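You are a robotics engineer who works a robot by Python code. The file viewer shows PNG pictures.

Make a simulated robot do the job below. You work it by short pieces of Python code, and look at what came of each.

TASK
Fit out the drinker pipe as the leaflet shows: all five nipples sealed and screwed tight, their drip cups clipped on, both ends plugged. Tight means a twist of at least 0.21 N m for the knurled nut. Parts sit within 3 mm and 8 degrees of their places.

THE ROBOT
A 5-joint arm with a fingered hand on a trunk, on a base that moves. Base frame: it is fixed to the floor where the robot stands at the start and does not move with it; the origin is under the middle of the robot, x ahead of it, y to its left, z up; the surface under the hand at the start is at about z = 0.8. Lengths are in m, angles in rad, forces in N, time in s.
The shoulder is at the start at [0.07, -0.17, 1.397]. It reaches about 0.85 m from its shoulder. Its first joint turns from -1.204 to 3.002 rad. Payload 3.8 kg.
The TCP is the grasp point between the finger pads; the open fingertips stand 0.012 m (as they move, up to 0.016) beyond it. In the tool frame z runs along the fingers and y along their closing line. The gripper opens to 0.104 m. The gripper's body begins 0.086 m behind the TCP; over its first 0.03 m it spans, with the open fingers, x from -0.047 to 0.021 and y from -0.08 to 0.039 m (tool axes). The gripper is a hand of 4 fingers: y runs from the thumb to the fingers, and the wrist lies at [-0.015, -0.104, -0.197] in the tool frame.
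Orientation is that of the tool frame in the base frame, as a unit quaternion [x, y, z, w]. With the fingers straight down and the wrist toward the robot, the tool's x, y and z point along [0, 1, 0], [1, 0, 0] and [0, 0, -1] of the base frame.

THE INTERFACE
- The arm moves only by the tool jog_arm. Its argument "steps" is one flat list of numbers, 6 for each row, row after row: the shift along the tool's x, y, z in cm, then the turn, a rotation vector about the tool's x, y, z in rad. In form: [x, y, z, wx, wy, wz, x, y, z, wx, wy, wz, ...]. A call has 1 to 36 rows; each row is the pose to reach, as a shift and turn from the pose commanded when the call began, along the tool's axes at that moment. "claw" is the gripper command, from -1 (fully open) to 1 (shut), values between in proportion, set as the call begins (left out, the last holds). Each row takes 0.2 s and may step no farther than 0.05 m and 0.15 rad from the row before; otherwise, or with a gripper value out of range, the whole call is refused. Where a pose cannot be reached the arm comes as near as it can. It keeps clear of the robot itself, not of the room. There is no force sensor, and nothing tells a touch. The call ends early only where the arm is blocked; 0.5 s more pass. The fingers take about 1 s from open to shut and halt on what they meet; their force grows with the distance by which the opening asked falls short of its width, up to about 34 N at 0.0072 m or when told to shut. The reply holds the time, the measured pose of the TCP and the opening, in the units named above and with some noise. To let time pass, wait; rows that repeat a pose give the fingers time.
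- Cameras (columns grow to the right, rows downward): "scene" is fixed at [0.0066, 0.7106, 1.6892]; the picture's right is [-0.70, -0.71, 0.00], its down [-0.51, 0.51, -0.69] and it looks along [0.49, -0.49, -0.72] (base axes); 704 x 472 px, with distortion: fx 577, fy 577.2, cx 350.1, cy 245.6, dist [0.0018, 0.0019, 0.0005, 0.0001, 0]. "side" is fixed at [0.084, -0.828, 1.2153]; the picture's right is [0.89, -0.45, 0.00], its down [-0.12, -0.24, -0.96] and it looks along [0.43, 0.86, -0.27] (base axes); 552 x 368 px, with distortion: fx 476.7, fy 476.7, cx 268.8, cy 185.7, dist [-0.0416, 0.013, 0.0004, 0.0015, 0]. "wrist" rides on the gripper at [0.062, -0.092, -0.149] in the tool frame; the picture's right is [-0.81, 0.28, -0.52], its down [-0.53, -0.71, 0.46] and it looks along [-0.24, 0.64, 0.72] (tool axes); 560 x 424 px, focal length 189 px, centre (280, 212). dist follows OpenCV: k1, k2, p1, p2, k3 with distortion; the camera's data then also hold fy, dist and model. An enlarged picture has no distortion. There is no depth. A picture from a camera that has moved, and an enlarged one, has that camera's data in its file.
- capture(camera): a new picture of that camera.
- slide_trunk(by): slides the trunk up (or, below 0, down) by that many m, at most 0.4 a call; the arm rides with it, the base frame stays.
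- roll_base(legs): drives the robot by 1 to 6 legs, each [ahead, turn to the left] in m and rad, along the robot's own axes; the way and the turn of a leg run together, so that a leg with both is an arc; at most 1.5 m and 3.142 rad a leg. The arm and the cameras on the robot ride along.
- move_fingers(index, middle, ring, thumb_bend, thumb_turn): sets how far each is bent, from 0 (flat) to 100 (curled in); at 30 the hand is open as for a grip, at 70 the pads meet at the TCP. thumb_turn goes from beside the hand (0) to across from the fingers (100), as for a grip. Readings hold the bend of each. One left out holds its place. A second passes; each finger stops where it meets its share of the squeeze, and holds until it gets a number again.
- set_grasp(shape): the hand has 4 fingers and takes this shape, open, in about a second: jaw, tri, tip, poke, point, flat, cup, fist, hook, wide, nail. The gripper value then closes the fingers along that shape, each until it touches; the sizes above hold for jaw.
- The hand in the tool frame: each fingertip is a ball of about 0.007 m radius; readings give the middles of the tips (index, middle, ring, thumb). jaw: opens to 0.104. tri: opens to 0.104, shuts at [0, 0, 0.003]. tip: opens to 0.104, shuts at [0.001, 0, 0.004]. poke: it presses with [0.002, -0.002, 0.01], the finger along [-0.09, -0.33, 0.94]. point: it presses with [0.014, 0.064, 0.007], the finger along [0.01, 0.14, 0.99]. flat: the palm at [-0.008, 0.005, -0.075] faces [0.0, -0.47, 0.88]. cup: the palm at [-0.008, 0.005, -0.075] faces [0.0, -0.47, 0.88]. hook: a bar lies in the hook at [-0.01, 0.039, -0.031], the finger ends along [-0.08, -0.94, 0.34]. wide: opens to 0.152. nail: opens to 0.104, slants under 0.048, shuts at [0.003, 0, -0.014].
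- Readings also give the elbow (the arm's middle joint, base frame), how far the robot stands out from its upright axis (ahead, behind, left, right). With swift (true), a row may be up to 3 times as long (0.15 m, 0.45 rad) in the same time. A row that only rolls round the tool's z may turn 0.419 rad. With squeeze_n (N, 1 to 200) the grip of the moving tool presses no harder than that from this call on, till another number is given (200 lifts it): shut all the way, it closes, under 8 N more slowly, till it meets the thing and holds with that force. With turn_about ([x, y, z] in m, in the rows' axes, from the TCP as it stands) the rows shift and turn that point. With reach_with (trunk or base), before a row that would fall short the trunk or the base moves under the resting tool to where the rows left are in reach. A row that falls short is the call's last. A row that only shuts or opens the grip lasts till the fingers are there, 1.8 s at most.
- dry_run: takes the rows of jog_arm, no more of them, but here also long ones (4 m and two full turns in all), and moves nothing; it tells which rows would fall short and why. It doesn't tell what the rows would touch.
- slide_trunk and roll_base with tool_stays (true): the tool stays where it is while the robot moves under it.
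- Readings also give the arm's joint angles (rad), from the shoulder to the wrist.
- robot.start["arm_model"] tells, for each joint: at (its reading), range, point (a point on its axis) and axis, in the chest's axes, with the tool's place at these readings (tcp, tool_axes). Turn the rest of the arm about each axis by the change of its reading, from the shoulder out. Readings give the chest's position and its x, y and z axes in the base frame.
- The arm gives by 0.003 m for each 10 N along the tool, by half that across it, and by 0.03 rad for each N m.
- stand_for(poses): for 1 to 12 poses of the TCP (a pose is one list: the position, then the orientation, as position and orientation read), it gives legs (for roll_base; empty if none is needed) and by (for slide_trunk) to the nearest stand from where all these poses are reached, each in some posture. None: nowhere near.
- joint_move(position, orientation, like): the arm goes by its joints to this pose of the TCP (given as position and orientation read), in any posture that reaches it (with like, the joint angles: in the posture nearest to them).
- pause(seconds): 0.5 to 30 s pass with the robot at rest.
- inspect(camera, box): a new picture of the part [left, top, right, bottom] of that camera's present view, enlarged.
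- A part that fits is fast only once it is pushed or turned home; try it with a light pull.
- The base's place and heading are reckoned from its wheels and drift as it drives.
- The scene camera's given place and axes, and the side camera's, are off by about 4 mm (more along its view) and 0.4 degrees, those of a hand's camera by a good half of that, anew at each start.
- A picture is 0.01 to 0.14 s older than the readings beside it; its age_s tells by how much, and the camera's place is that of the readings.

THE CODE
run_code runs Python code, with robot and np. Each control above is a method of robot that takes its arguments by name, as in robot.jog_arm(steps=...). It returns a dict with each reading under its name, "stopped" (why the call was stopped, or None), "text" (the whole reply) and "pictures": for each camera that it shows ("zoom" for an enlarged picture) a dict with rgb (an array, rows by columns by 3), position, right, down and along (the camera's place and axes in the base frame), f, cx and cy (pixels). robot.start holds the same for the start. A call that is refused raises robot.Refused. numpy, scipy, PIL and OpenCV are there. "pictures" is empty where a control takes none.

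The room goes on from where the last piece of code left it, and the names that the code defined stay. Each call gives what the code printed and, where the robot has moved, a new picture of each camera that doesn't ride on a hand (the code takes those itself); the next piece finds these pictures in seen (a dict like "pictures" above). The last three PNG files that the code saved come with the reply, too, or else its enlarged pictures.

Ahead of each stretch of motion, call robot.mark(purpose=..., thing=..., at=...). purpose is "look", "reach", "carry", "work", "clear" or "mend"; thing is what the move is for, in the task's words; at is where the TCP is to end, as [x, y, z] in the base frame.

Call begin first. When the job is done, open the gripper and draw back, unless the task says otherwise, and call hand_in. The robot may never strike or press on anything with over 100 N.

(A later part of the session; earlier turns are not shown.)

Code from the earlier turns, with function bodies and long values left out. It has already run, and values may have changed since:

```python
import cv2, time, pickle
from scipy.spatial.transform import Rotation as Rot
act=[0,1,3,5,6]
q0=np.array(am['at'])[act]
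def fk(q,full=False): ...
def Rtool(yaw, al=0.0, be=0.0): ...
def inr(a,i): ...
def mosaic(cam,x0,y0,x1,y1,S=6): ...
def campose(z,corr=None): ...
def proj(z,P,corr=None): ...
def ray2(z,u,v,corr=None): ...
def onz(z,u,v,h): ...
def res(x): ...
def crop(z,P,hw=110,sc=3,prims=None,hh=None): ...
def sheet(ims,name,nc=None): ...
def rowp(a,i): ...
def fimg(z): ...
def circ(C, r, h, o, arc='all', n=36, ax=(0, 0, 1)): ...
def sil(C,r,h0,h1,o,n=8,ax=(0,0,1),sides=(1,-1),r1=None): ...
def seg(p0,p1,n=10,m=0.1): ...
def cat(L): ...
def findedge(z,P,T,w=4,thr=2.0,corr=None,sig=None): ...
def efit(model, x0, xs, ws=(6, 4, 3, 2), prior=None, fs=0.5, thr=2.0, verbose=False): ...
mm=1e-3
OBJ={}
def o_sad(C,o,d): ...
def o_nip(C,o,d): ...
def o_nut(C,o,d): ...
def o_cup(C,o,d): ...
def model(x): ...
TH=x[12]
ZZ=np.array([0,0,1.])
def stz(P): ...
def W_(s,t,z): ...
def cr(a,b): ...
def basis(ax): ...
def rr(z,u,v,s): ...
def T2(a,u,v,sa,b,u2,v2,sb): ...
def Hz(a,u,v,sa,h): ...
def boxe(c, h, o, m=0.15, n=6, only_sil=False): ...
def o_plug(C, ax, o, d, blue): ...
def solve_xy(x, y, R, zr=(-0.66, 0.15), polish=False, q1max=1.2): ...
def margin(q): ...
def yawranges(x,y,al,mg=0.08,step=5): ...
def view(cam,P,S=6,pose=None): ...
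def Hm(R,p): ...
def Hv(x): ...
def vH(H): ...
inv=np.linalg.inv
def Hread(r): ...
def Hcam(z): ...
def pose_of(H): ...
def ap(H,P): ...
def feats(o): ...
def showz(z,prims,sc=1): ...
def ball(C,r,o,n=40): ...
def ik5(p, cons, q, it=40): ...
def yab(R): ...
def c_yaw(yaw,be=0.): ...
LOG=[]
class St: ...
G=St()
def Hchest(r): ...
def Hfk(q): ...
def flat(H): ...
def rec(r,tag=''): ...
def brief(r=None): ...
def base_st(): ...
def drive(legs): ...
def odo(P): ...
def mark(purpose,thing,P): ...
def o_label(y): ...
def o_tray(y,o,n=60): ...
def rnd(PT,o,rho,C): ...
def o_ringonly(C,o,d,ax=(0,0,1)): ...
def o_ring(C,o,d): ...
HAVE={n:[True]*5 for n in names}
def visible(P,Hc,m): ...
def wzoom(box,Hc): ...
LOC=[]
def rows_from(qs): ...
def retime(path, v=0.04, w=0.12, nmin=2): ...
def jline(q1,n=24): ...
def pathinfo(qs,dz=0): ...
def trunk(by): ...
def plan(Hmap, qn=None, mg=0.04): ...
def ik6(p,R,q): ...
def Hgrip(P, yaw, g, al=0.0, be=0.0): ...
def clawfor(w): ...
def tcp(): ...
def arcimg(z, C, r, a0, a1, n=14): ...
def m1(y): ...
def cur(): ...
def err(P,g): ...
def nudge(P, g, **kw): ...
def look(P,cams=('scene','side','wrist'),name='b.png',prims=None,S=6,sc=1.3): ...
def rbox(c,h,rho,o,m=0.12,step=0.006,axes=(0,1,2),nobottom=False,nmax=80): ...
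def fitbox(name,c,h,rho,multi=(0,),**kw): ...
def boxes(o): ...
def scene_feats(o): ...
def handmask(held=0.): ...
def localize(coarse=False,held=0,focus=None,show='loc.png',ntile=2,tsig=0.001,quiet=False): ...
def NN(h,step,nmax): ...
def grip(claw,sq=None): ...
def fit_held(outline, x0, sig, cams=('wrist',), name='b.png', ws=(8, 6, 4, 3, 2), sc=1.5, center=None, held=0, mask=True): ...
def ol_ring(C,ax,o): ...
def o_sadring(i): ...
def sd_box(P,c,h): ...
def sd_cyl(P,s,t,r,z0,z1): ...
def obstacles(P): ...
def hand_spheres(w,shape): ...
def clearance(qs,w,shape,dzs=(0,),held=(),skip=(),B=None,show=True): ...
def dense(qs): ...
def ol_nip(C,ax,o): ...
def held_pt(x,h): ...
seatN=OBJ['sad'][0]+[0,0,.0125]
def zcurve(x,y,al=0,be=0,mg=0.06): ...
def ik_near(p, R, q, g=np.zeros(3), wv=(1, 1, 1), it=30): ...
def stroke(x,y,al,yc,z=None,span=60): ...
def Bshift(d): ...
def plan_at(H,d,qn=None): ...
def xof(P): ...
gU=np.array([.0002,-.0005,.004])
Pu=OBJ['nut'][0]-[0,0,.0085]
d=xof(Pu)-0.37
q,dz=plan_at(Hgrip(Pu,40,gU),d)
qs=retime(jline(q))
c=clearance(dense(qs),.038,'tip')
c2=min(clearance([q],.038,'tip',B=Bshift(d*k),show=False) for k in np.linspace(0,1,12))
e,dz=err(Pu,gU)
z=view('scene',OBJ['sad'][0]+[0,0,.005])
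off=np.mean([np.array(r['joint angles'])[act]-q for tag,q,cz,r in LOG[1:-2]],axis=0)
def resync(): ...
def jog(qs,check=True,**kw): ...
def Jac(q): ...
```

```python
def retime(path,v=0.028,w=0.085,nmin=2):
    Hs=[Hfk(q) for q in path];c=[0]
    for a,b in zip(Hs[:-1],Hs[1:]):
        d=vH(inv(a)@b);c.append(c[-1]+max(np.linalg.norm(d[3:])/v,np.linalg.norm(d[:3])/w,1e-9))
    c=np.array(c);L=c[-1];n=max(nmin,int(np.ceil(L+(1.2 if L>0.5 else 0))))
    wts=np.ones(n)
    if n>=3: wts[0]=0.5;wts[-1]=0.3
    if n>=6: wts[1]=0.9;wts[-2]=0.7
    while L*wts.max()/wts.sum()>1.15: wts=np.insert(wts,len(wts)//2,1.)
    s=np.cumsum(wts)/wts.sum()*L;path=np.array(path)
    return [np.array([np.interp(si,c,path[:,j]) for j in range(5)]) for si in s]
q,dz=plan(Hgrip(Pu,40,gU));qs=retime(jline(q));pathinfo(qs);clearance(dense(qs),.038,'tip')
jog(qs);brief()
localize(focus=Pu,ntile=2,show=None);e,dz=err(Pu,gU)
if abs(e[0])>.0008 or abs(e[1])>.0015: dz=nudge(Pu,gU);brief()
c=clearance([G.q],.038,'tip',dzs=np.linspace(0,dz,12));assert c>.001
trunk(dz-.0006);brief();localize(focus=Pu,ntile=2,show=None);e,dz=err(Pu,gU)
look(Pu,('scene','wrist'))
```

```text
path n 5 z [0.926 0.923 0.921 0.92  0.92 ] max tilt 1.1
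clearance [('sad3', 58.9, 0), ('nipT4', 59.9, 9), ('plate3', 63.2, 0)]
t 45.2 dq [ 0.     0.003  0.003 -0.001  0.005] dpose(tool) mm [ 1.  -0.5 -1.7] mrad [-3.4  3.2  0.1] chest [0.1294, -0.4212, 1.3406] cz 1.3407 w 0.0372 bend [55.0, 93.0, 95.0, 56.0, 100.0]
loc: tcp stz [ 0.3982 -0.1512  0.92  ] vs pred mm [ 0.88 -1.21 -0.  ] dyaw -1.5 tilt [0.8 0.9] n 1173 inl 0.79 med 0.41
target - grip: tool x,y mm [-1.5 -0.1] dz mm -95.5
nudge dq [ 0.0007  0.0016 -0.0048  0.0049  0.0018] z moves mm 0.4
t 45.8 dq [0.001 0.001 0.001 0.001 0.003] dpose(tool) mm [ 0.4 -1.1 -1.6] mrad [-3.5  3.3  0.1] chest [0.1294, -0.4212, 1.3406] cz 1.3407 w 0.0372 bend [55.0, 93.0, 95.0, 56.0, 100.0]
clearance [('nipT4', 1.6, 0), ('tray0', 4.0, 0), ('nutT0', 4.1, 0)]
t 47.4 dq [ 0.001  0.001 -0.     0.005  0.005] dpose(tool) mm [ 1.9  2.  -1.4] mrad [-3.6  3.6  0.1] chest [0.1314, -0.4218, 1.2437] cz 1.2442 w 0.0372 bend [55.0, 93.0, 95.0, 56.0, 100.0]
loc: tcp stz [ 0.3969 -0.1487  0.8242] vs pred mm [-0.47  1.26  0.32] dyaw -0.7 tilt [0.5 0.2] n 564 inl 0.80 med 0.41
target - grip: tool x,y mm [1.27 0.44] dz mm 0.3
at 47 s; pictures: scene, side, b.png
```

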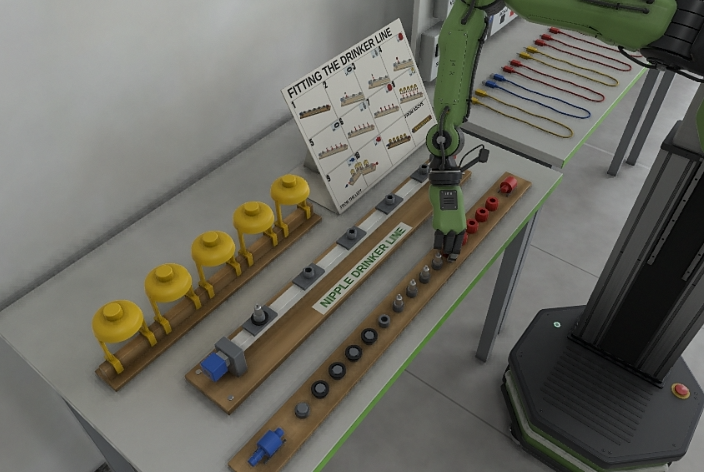

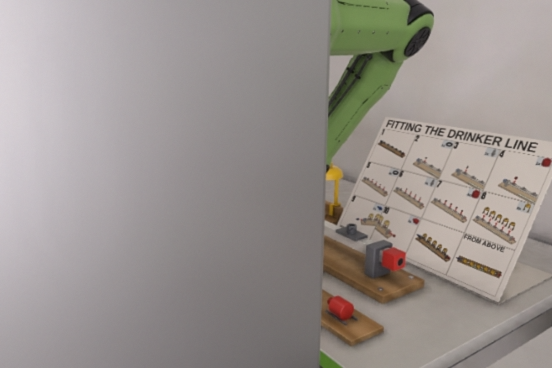

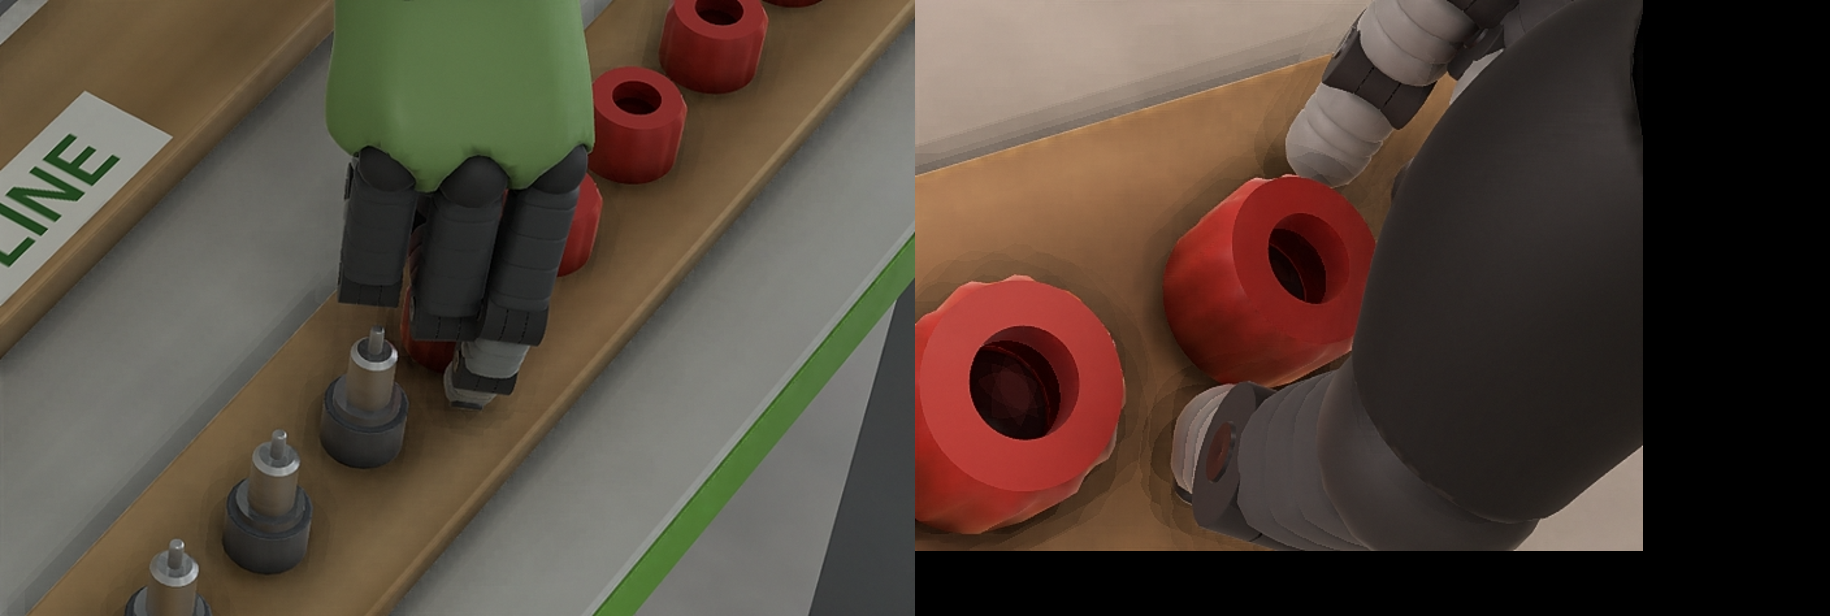

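```python
grip(1,8);HAVE['nut'][0]=False
g0=ap(inv(cur()),Pu);print('expected in hand',g0/mm)
# nut origin: 8.5 mm under its top face
Pu2=OBJ['sad'][0]*[1,1,0]+[0,0,.8905+.0115]
d=xof(Pu2)-0.33
for yw in(-10,0,5,10,20,30):
    s=plan_at(Hgrip(Pu2,yw,g0),d);print(yw,s and (np.round(s[0],2),round(s[1],3)))
mark('carry','knurled nut 1',Pu2)
q,dz=plan_at(Hgrip(Pu2,10,g0),d);print(d,dz)
trunk(dz+.036);brief();localize(held=24,ntile=2,show=None)
def ol_nut(C,ax,o):
    T=C+.0085*ax
    if np.linalg.norm(o-C)<0.4: return cat([circ(T,.00665,0,o,'all',28,ax),circ(T,.01244,0,o,(-100,50),16,ax),circ(T,.01366,-.02,o,(-80,10),10,ax)])
    return cat([sil(T,.0139,-.011,-.017,o,5,ax),circ(T,.01366,-.02,o,(-65,65),14,ax),circ(T,.00665,0,o,'all',14,ax)])
xh=fit_held(ol_nut,np.r_[g0,0,0],[.002,.002,.0007,.08,.08],('wrist',),mask=False,name='a.png',ws=(8,6,4,3,2))
```

```text
grip t 48.9 w 0.0229 bend [61.0, 96.0, 99.0, 60.0, 100.0] tips [[-0.0002, 0.0177, 0.0044], [-0.0088, -0.0032, -0.0536], [-0.0251, -0.0071, -0.0606], [-0.0004, -0.0205, 0.0027]]
expected in hand [ 1.4675 -0.0556  3.7192]
-10 (array([-0.92,  1.45,  1.6 , -0.14,  1.59]), np.float64(0.136))
0 (array([-0.92,  1.46,  1.54,  0.03,  1.47]), np.float64(0.132))
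5 (array([-0.93,  1.48,  1.51,  0.12,  1.41]), np.float64(0.129))
10 (array([-0.94,  1.5 ,  1.48,  0.2 ,  1.36]), np.float64(0.125))
20 (array([-0.96,  1.55,  1.42,  0.36,  1.27]), np.float64(0.115))
30 (array([-0.98,  1.6 ,  1.36,  0.51,  1.17]), np.float64(0.102))
0.4320687357071768 0.12495290902014462
t 51.3 dq [-0.    -0.002  0.001  0.001  0.001] dpose(tool) mm [ 0.9 -1.   0.9] mrad [-3.4  3.   0.1] chest [0.13, -0.4211, 1.4056] cz 1.4052 w 0.0236 bend [61.0, 100.0, 100.0, 61.0, 100.0]
loc: tcp stz [ 0.3986 -0.1493  0.9841] vs pred mm [ 1.75 -0.64 -1.09] dyaw 0.1 tilt [1.1 1.6] n 1165 inl 0.79 med 0.41
held: mm [ 1.19 -0.47  3.27] lean deg [-0.2 -0.1] n 52/54 inl 0.79 sd [0.1  0.18 0.31 3.6  2.78]
at 51 s; pictures: scene, side, a.png
```

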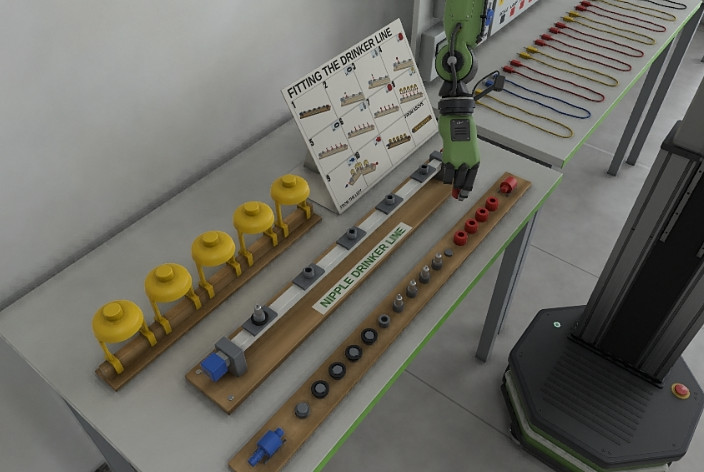

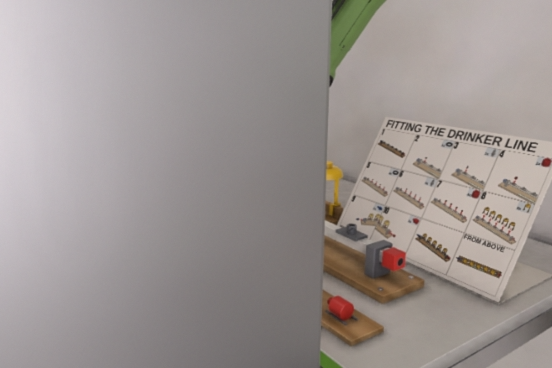

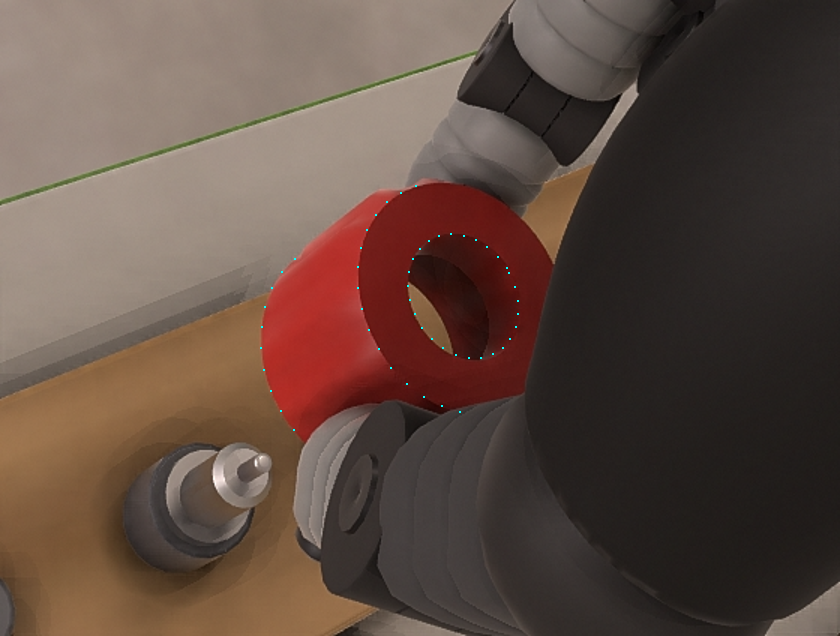

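```python
drive([[float(d),0]]);localize(coarse=True,held=24,ntile=2,show=None);print(base_st())
heldU=np.array([[0,0,.006,.015],[.008,0,.009,.007],[-.008,0,.009,.007]])
q,dz=plan(Hgrip(Pu2,10,xh[:3]));print(q,dz);qs=retime(jline(q));pathinfo(qs);c=clearance(dense(qs),.026,'tip',held=heldU);assert c>.002
jog(qs+[qs[-1]]);brief()
localize(focus=OBJ['sad'][0],held=24,ntile=2,show=None)
xh=fit_held(ol_nut,xh,[.002,.002,.0007,.08,.08],('wrist','side','scene'),mask=False,name='a.png',ws=(5,4,3,2),sc=1.3);e,dz=err(Pu2,xh[:3])
```

```text
base s,t,h [ 0.3368 -0.5286 90.0213] [0.0725, 0.0048, 1.707]
coarse [12.186   0.0016  0.0016]
loc: tcp stz [-0.0297 -0.1481  0.9853] vs pred mm [-1.41  1.06  1.27] dyaw -0.5 tilt [0.7 0.4] n 758 inl 0.79 med 0.38
[ 0.3357 -0.5279 89.9943]
[-0.9378  1.5178  1.4851  0.1904  1.3771] -0.0406611216755585
path n 8 z [0.982 0.977 0.971 0.965 0.959 0.952 0.948 0.946] max tilt 0.3
clearance [('sad0', 6.9, 23), ('plate0', 49.3, 23), ('pipe', 54.1, 23)]
t 56.2 dq [-0.008  0.004 -0.     0.004  0.005] dpose(tool) mm [ 1.  -0.9  0.5] mrad [ 5.5  5.5 -2.6] chest [0.0702, 0.0044, 1.4064] cz 1.4052 w 0.0251 bend [61.0, 100.0, 100.0, 60.0, 100.0]
loc: tcp stz [-0.0002  0.0021  0.9459] vs pred mm [ 0.45  0.97 -0.04] dyaw 3.2 tilt [0.5 1.6] n 942 inl 0.79 med 0.38
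held: mm [ 1.2  -0.07  2.87] lean deg [-0.7 -0.2] n 124/130 inl 0.79 sd [0.03 0.03 0.04 3.54 2.43]
target - grip: tool x,y mm [0.87 0.23] dz mm -41.0
at 56 s; pictures: scene, side, a.png
```

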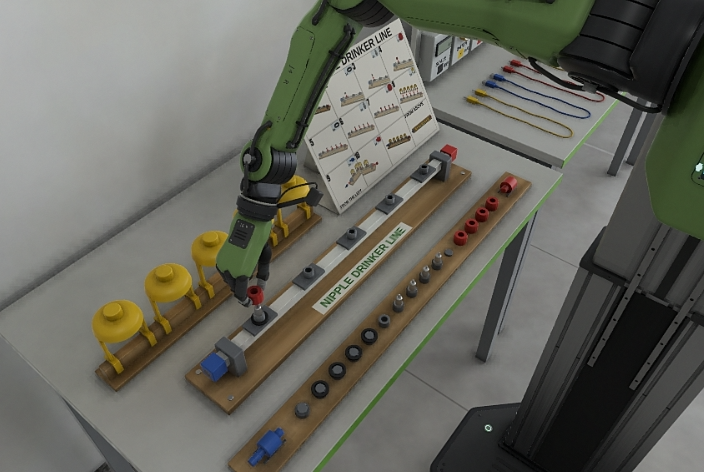

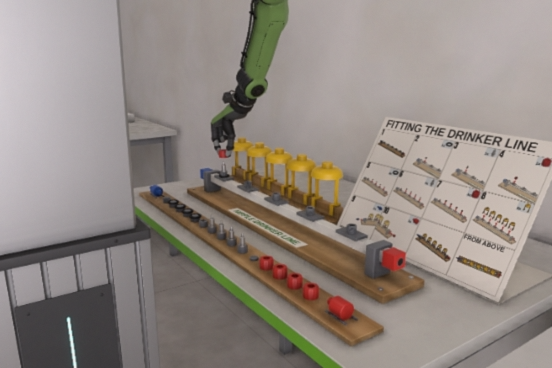

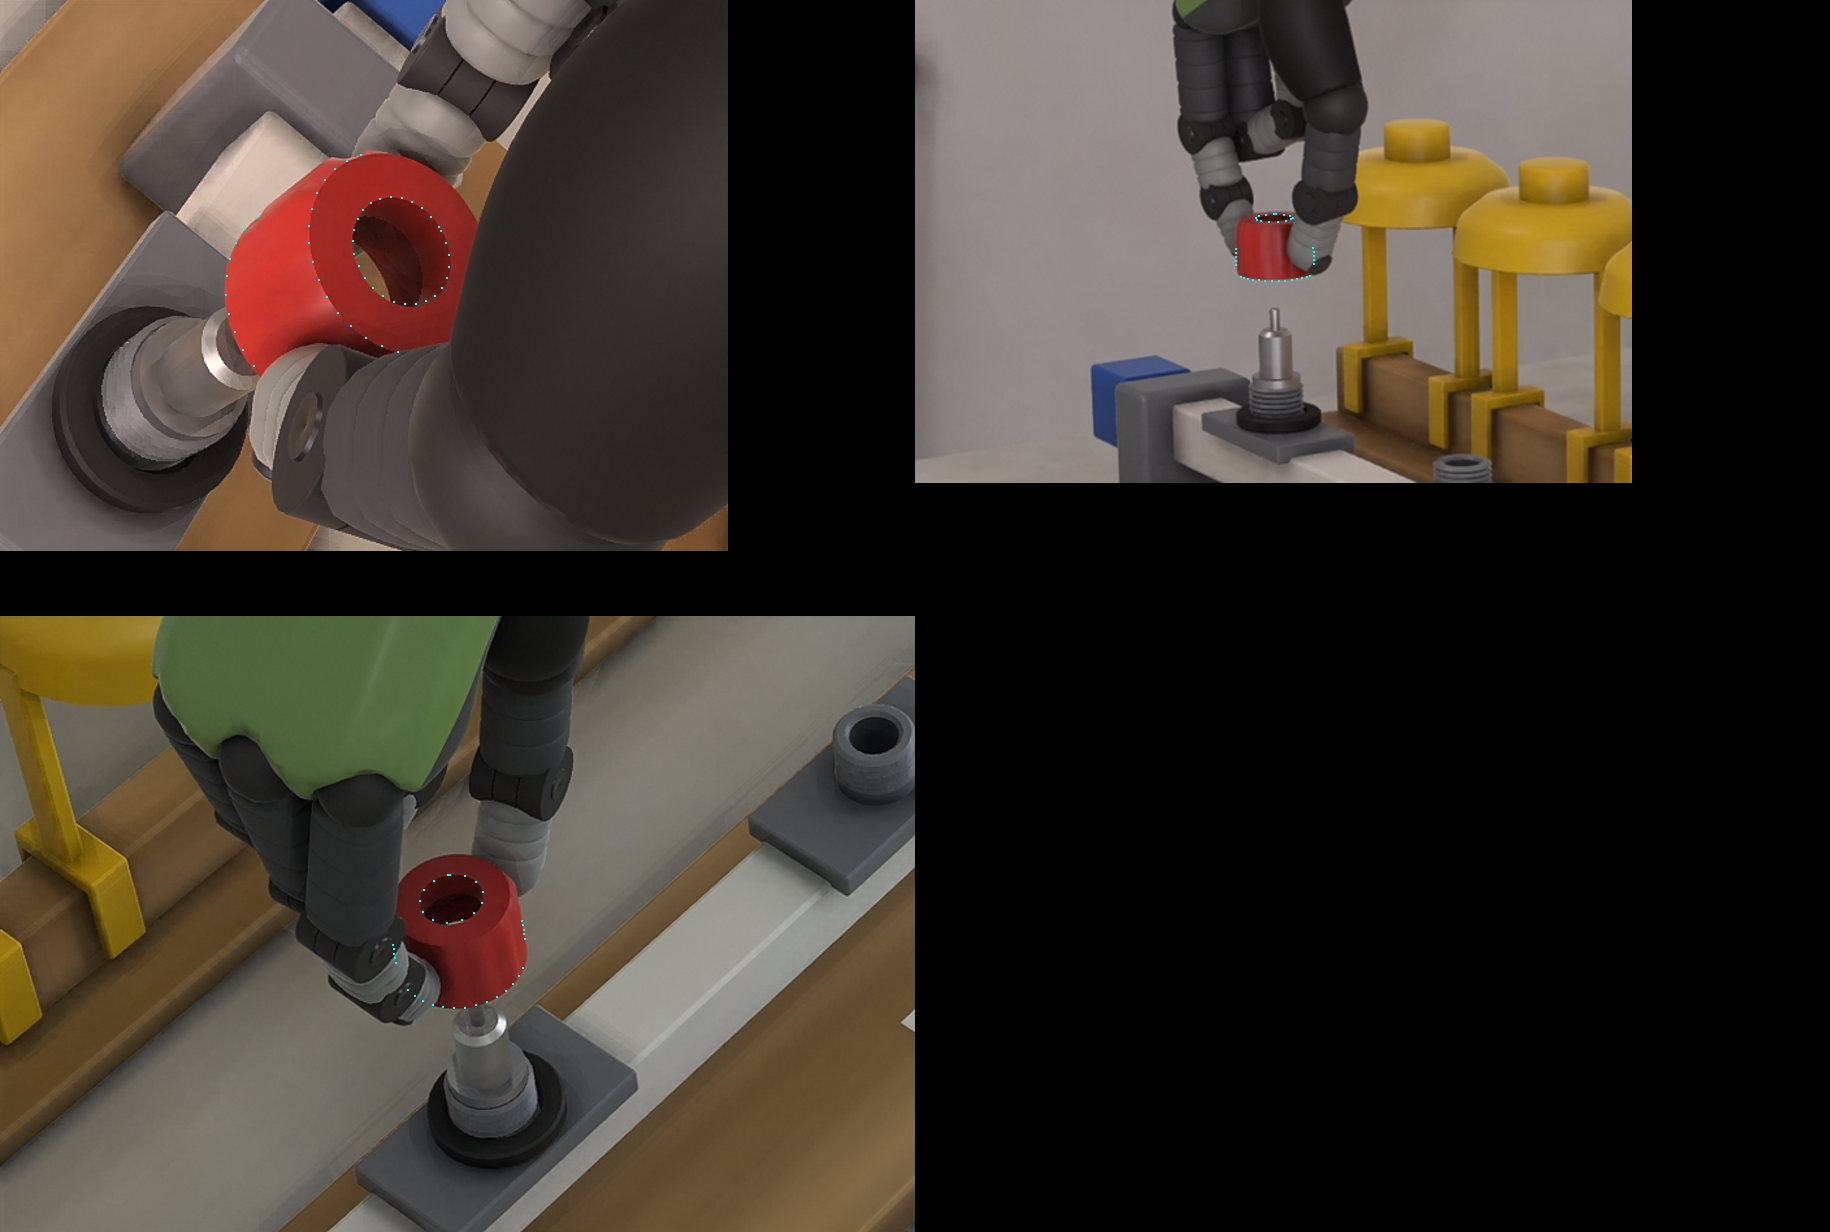

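```python
def nudge(P,g,gain=0.7,rep=0,**kw):
    H=cur();Hd=H.copy();d=np.asarray(P)-ap(H,g);Hd[:3,3]+=d*[gain,gain,1];q,dz=plan(Hd,G.q)
    print('nudge dq',np.round(q-G.q,4),'z moves mm %.1f'%(((G.B@Hfk(q))[2,3]-H[2,3])/mm))
    qs=retime(jline(q,6),nmin=1);jog(qs+[qs[-1]]*rep,**kw);return dz
dz=nudge(Pu2,xh[:3]);brief()
localize(focus=OBJ['sad'][0],held=24,ntile=2,show=None);e,dz=err(Pu2,xh[:3])
trunk(dz+.001);brief()
localize(focus=OBJ['sad'][0],held=24,ntile=2,show=None);e,dz=err(Pu2,xh[:3])
xh2=fit_held(ol_nut,xh,[.002,.002,.002,.08,.08],('wrist','side','scene'),mask=False,name='a.png',ws=(5,4,3,2),sc=1.3);print('nut',stz(ap(cur(),xh2[:3])))
```

```text
nudge dq [-0.     -0.0001  0.0022 -0.0022 -0.0001] z moves mm -0.1
t 56.5 dq [-0.008  0.004 -0.     0.002  0.005] dpose(tool) mm [ 0.6 -0.9  0.4] mrad [ 5.9  3.3 -2.6] chest [0.0704, 0.0042, 1.4064] cz 1.4052 w 0.0251 bend [61.0, 100.0, 100.0, 60.0, 100.0]
loc: tcp stz [-0.0001  0.0021  0.9457] vs pred mm [ 0.18  0.66 -0.09] dyaw 0.4 tilt [0.4 1.6] n 947 inl 0.80 med 0.37
target - grip: tool x,y mm [0.88 0.36] dz mm -40.8
t 57.6 dq [-0.001 -0.001 -0.     0.006  0.002] dpose(tool) mm [ 1.5 -1.5 -1.4] mrad [ 1.6  5.  -2.6] chest [0.0703, 0.0051, 1.3652] cz 1.3654 w 0.0251 bend [61.0, 100.0, 100.0, 60.0, 100.0]
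loc: tcp stz [-0.0023  0.0007  0.9069] vs pred mm [-2.25 -1.37  1.  ] dyaw -1.7 tilt [1.  0.2] n 774 inl 0.81 med 0.32
target - grip: tool x,y mm [-0.07 -2.1 ] dz mm -2.0
held: mm [ 1.26 -0.33  3.02] lean deg [0.4 0.3] n 125/130 inl 0.72 sd [0.03 0.03 0.05 2.92 2.  ]
nut [-0.0018 -0.0004  0.9038]
at 58 s; pictures: scene, side, a.png
```

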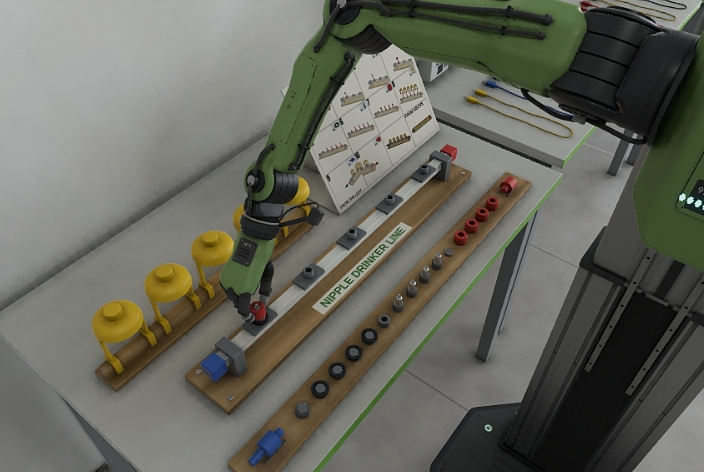

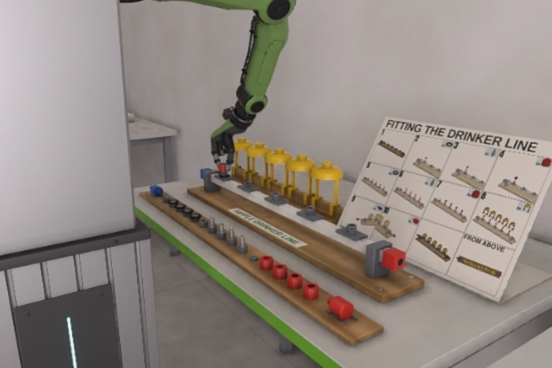

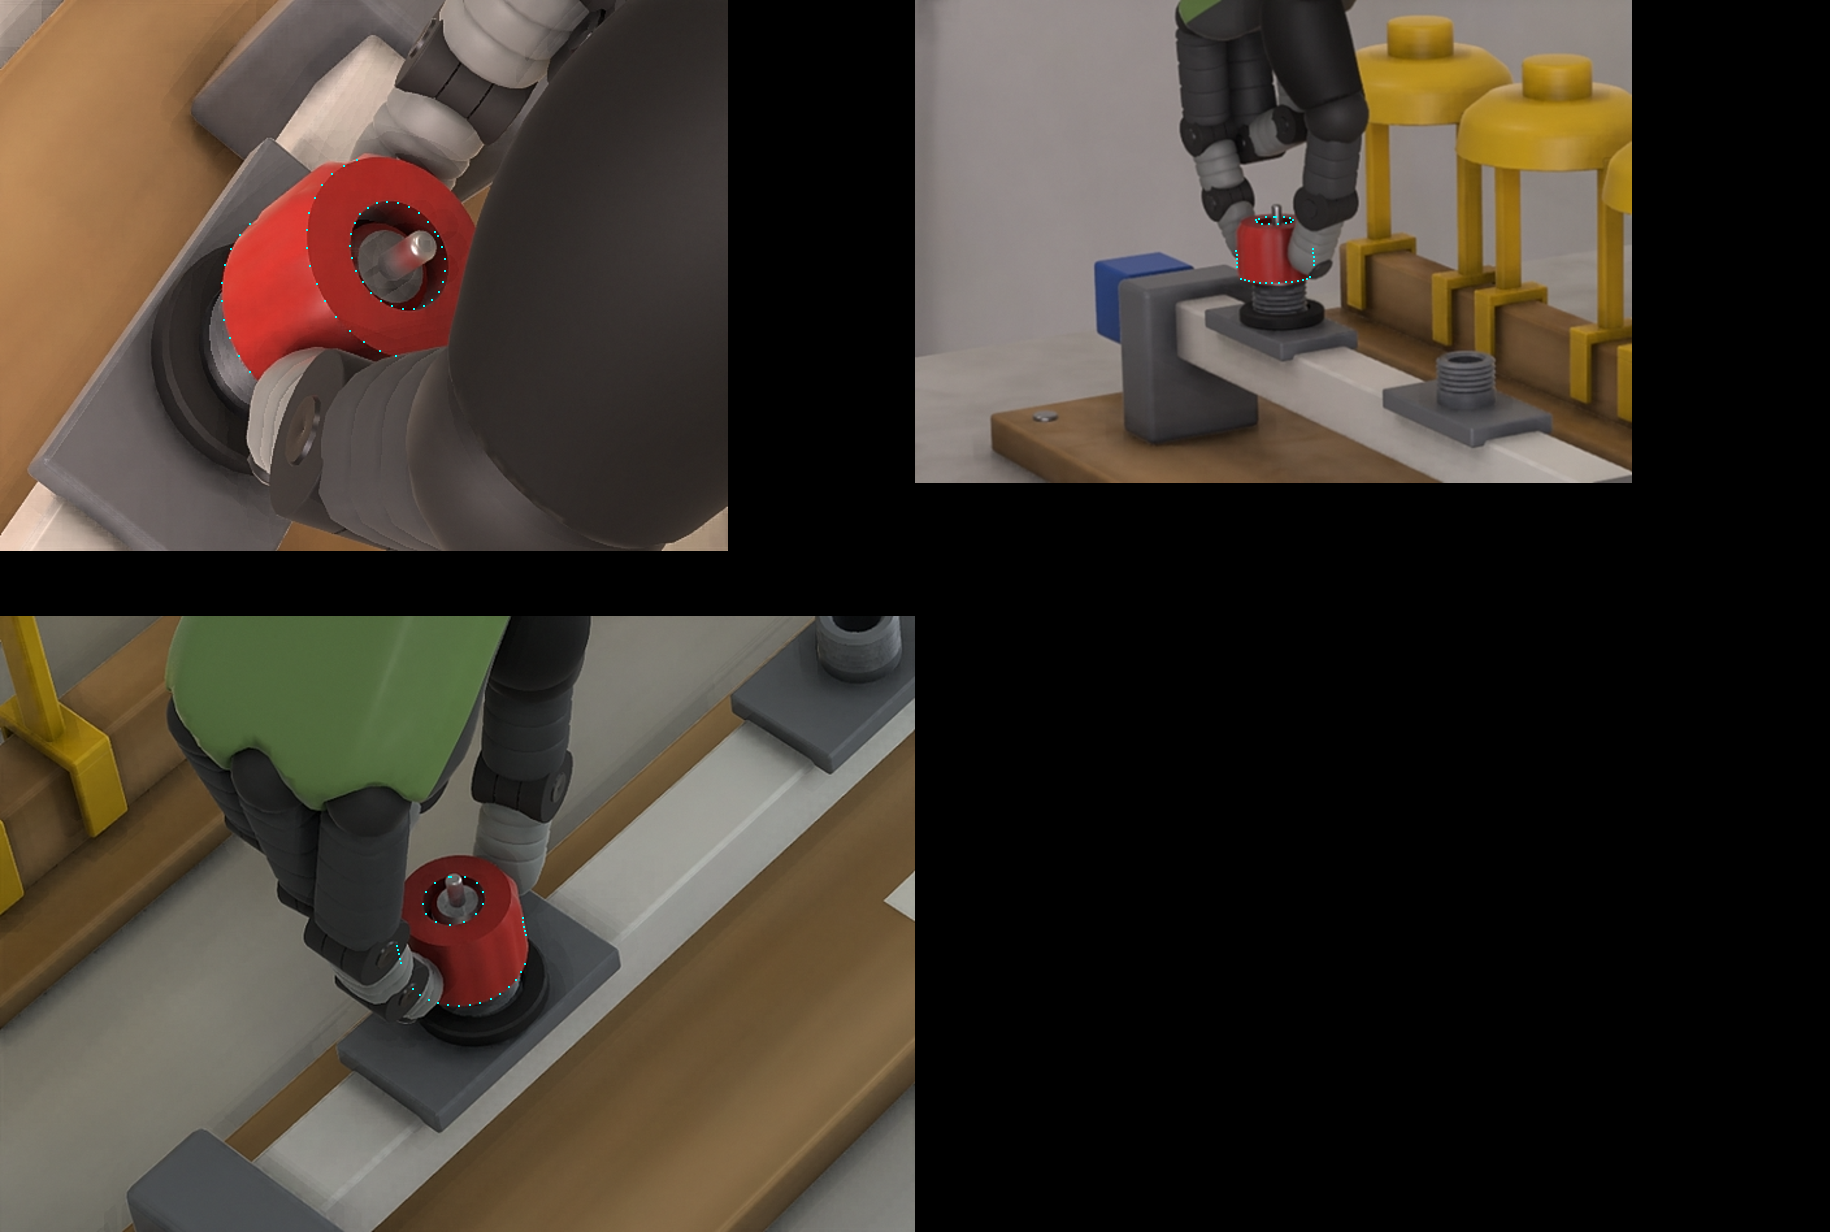

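```python
xh=xh2
dz=nudge(Pu2,xh[:3],gain=1.0);brief()
localize(focus=OBJ['sad'][0],held=24,ntile=2,show=None);e,dz=err(Pu2,xh[:3])
if np.hypot(*e)<.001:
    trunk(dz-.005);brief()
    localize(focus=OBJ['sad'][0],held=24,ntile=2,show=None);e,dz=err(Pu2,xh[:3])
xh2=fit_held(ol_nut,xh,[.002,.002,.003,.08,.08],('wrist','side','scene'),mask=False,name='a.png',ws=(8,5,4,3,2),sc=1.3);print('nut',stz(ap(cur(),xh2[:3])))
```

```text
nudge dq [-0.0005 -0.005  -0.002   0.002  -0.005 ] z moves mm -1.2
t 58.6 dq [-0.001 -0.002 -0.     0.007 -0.   ] dpose(tool) mm [ 0.5 -0.6  0.2] mrad [-0.7  6.4 -2.6] chest [0.0705, 0.0052, 1.3653] cz 1.3654 w 0.0251 bend [61.0, 100.0, 100.0, 60.0, 100.0]
loc: tcp stz [0.0003 0.001  0.9053] vs pred mm [ 0.82 -0.22 -0.35] dyaw 0.5 tilt [1.  0.4] n 797 inl 0.80 med 0.32
target - grip: tool x,y mm [-0.36  0.77] dz mm -0.3
t 59.3 dq [-0.001 -0.002 -0.     0.007  0.002] dpose(tool) mm [ 0.3  0.8 -0.1] mrad [-0.8  6.8 -0.4] chest [0.0693, 0.0046, 1.3611] cz 1.3600 w 0.0245 bend [61.0, 100.0, 100.0, 60.0, 100.0]
loc: tcp stz [-0.0006  0.0007  0.901 ] vs pred mm [-0.84 -0.29  0.97] dyaw -0.1 tilt [0.9 0.1] n 753 inl 0.82 med 0.30
target - grip: tool x,y mm [-0.5  -0.11] dz mm 4.0
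held: mm [ 1.07 -0.09  2.83] lean deg [ 0.4 -0. ] n 120/130 inl 0.71 sd [0.03 0.03 0.05 3.08 2.15]
nut [-0.0003 -0.0004  0.8982]
at 59 s; pictures: scene, side, a.png
```

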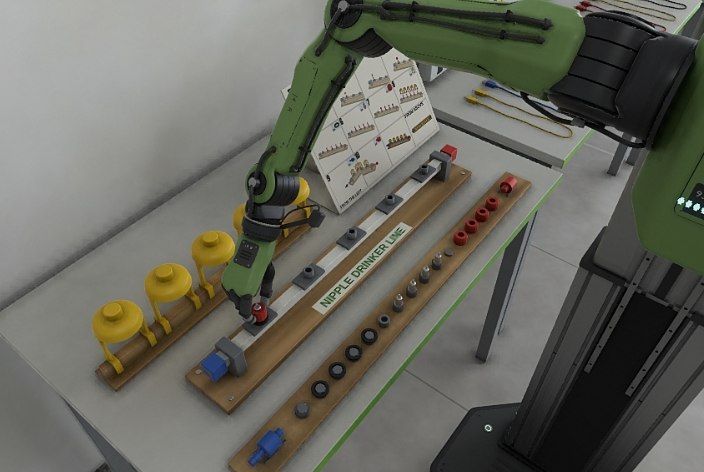

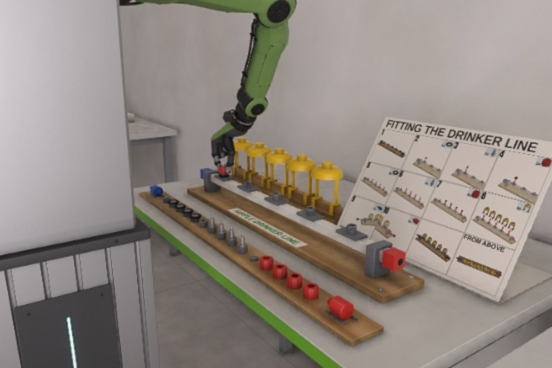

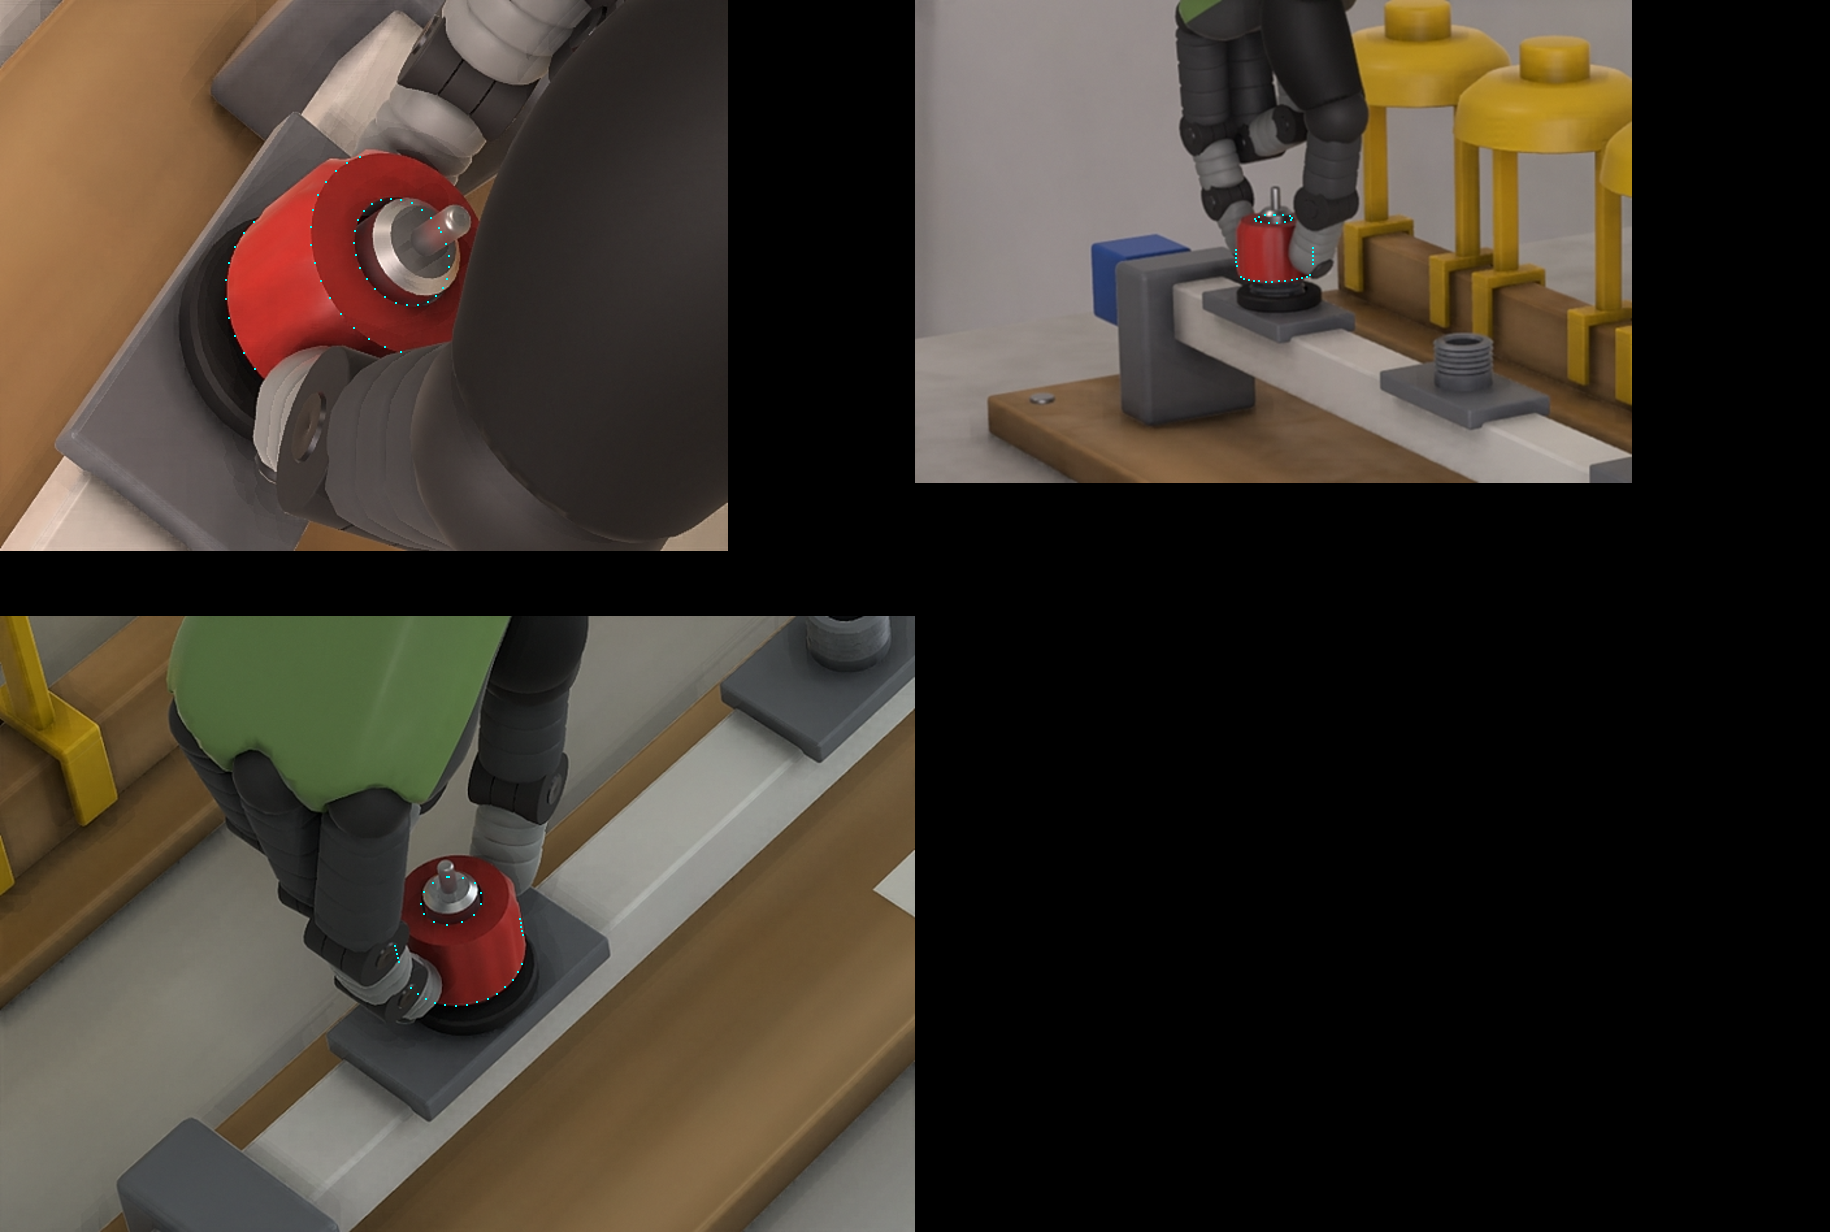

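```python
def nutpose(x0=None,cams=('wrist','side','scene'),name='a.png'):
    x=fit_held(ol_nut,x0 if x0 is not None else xh,[.002,.002,.003,.08,.08],cams,mask=False,name=name,ws=(8,5,4,3,2),sc=1.3);p=stz(ap(cur(),x[:3]));print('nut s,t mm',np.round(p[:2]/mm,2),'bottom above ring %.2f mm'%((p[2]-.0115-.8806)/mm));return x
xh=xh2
trunk(-.004);brief()
localize(focus=OBJ['sad'][0],held=24,ntile=2,show=None)
xh2=nutpose()
```

```text
t 59.9 dq [ 0.001  0.002 -0.003  0.009  0.005] dpose(tool) mm [ 0.1  1.3 -0.4] mrad [-0.1  8.1 -0.7] chest [0.0688, 0.0031, 1.3561] cz 1.3560 w 0.0252 bend [62.0, 100.0, 100.0, 60.0, 100.0]
loc: tcp stz [-0.0009  0.0007  0.8985] vs pred mm [-0.29  0.05  1.48] dyaw -0.2 tilt [ 0.9 -0.3] n 744 inl 0.83 med 0.28
held: mm [ 1.09 -0.47  0.37] lean deg [0.5 0. ] n 116/130 inl 0.78 sd [0.03 0.04 0.05 3.07 2.09]
nut s,t mm [-0.2  -0.28] bottom above ring 6.00 mm
at 60 s; pictures: scene, side, a.png
```

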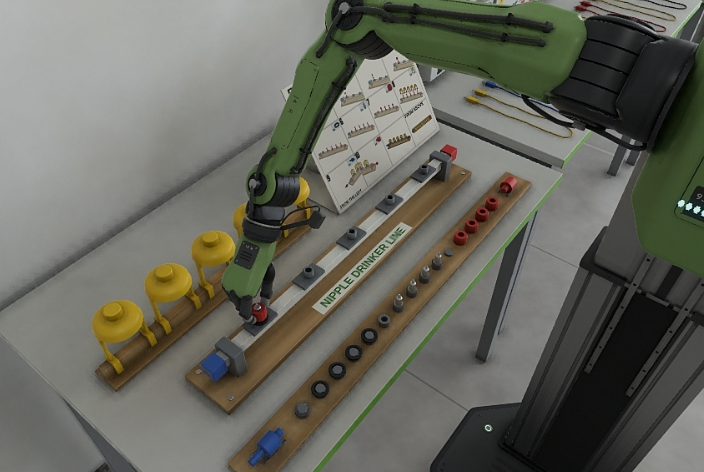

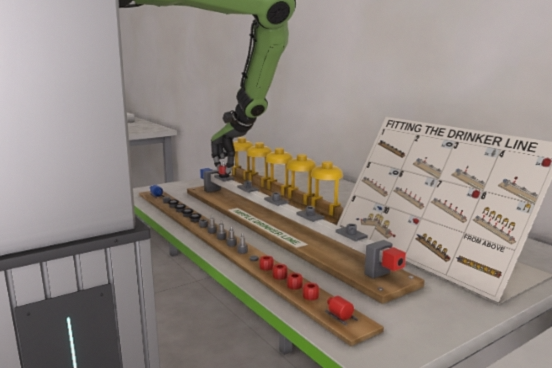

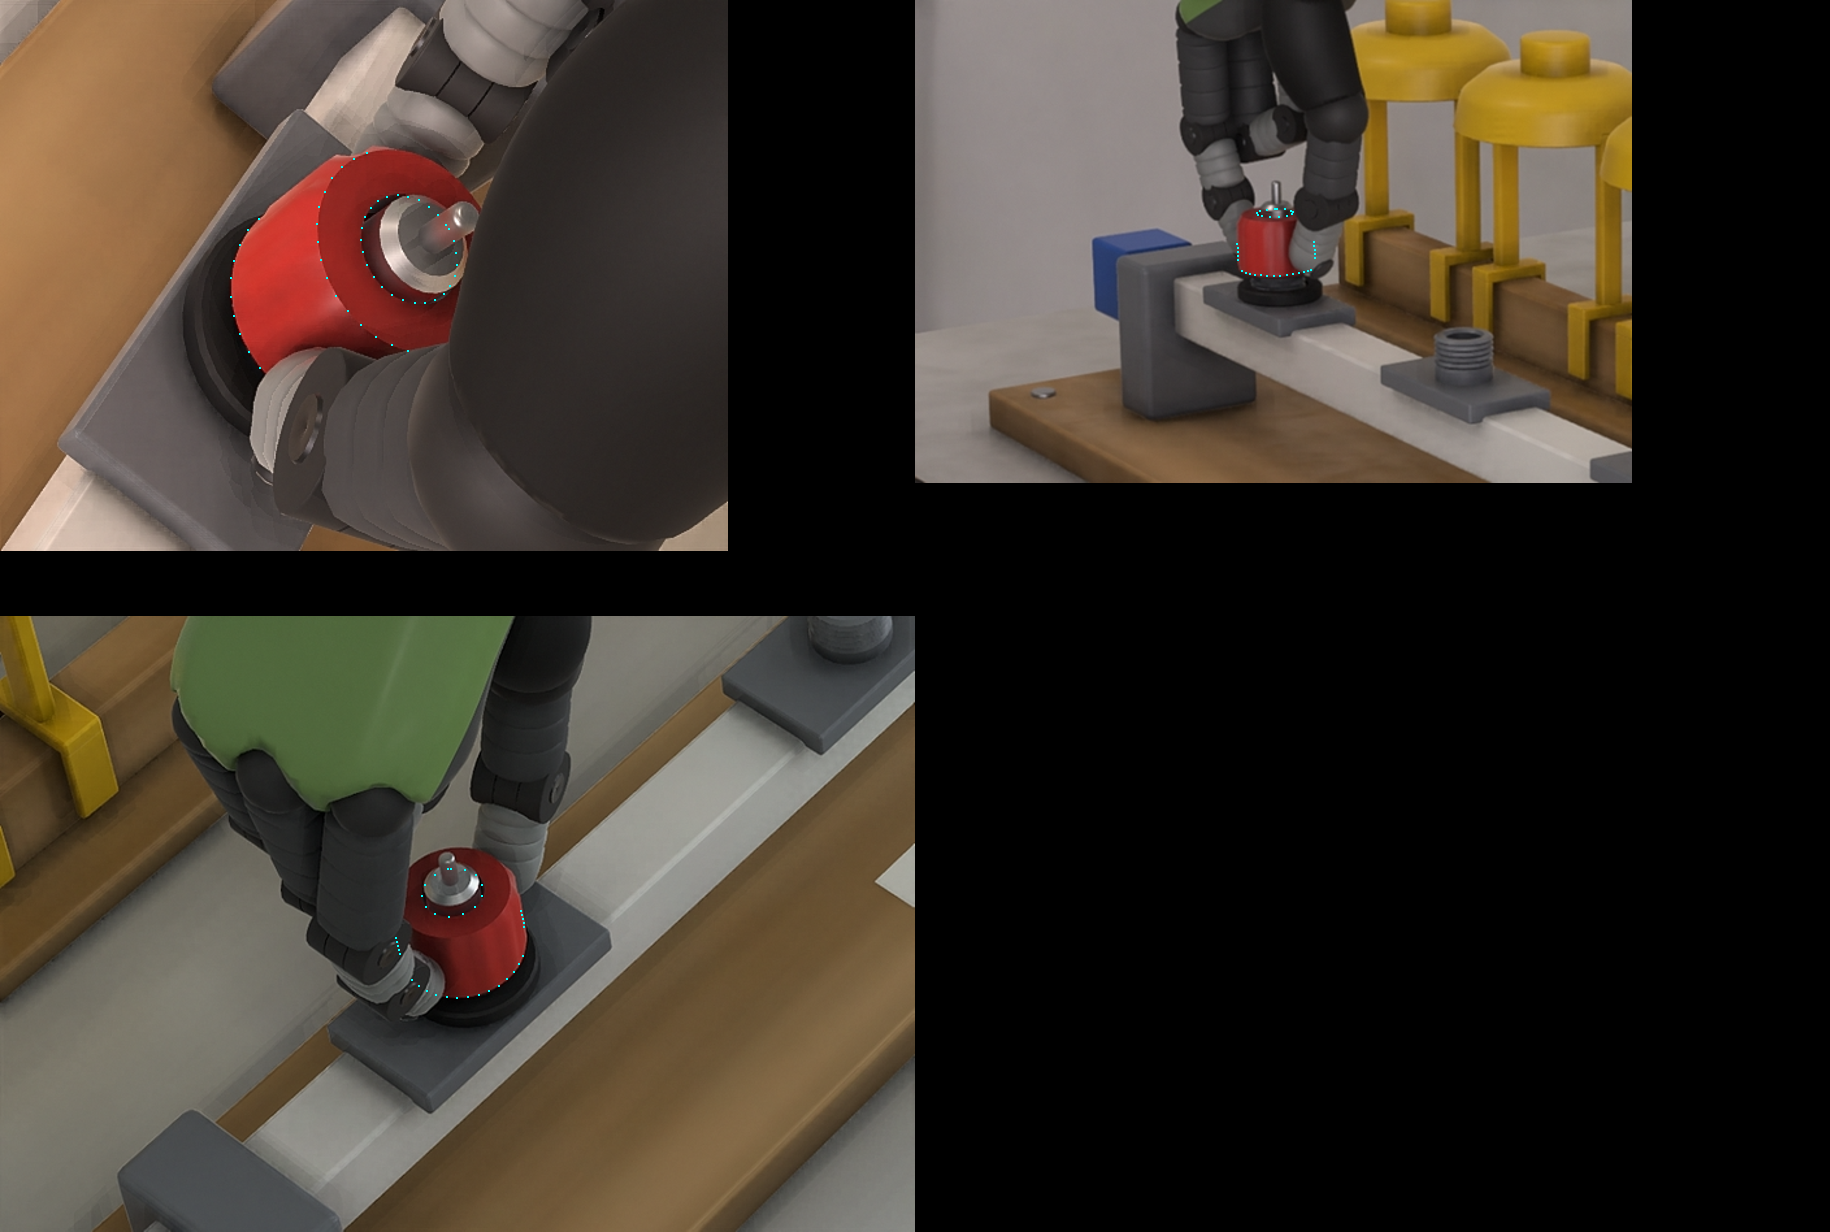

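```python
def wrench(q):
    pp,RR,pts,axs=fk(q,True);J=np.array([np.r_[cr(axs[i],pp-pts[i]),axs[i]] for i in range(5)]).T
    w=np.linalg.svd(J.T)[2][-1];w/=np.linalg.norm(w[:3])*np.sign(w[2] if abs(w[2])>.05 else w[1]);return w,RR
for qq in(G.q,[-0.935,1.77,1.656,0.154,1.431],[-0.94,1.89,1.2,0.86,1.2],[-0.7989,2.1114,1.6593,0.458,1.4593],[-1.04,1.29,1.9,-0.06,0.93],q0):
    w,RR=wrench(np.array(qq));print(np.round(qq,2),'f',w[:3],'m',w[3:],'|m| %.3f'%np.linalg.norm(w[3:]))
def ok_run(st):
    return 'every row is in reach' in robot.dry_run(steps=st)
def band(qs,lo=0.,hi=.012,n=6):
    qe=qs[-1] if len(qs) else G.q;w,RR=wrench(qe);out=[]
    for sg in(1,-1):
        a,b=lo,hi
        for _ in range(n):
            m=(a+b)/2;v=vH(inv(Hfk(G.q))@Hm(np.eye(3),sg*m*w[:3])@Hfk(qe))
            if ok_run(rows_from(qs)+[float(x) for x in np.r_[v[3:]*100,v[:3]]]): a=m
            else: b=m
        out.append(sg*(a+b)/2)
    return np.array(out)/mm
t=time.time();print(band([]),time.time()-t)
```

```text
[-0.94  1.51  1.49  0.19  1.37] f [-0.568   0.1881  0.8012] m [-0.0631 -0.0492 -0.0396] |m| 0.089
[-0.94  1.77  1.66  0.15  1.43] f [-0.6275  0.0109  0.7785] m [-0.0606 -0.0026 -0.03  ] |m| 0.068
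[-0.94  1.89  1.2   0.86  1.2 ] f [-0.7009  0.4073  0.5856] m [-0.1723 -0.0358 -0.0674] |m| 0.188
[-0.8   2.11  1.66  0.46  1.46] f [-0.8236 -0.1027  0.5578] m [-0.1295 -0.0202 -0.056 ] |m| 0.143
[-1.04  1.29  1.9  -0.06  0.93] f [-0.4839 -0.2342  0.8432] m [-0.0104 -0.0906 -0.0352] |m| 0.098
[-0.92  2.03  1.88 -0.31  2.03] f [-0.5182 -0.181   0.8359] m [-0.0363  0.1354 -0.0337] |m| 0.144
[ 2.9062 -3.2813] 4.830589532852173
at 60 s; pictures: scene, side
```

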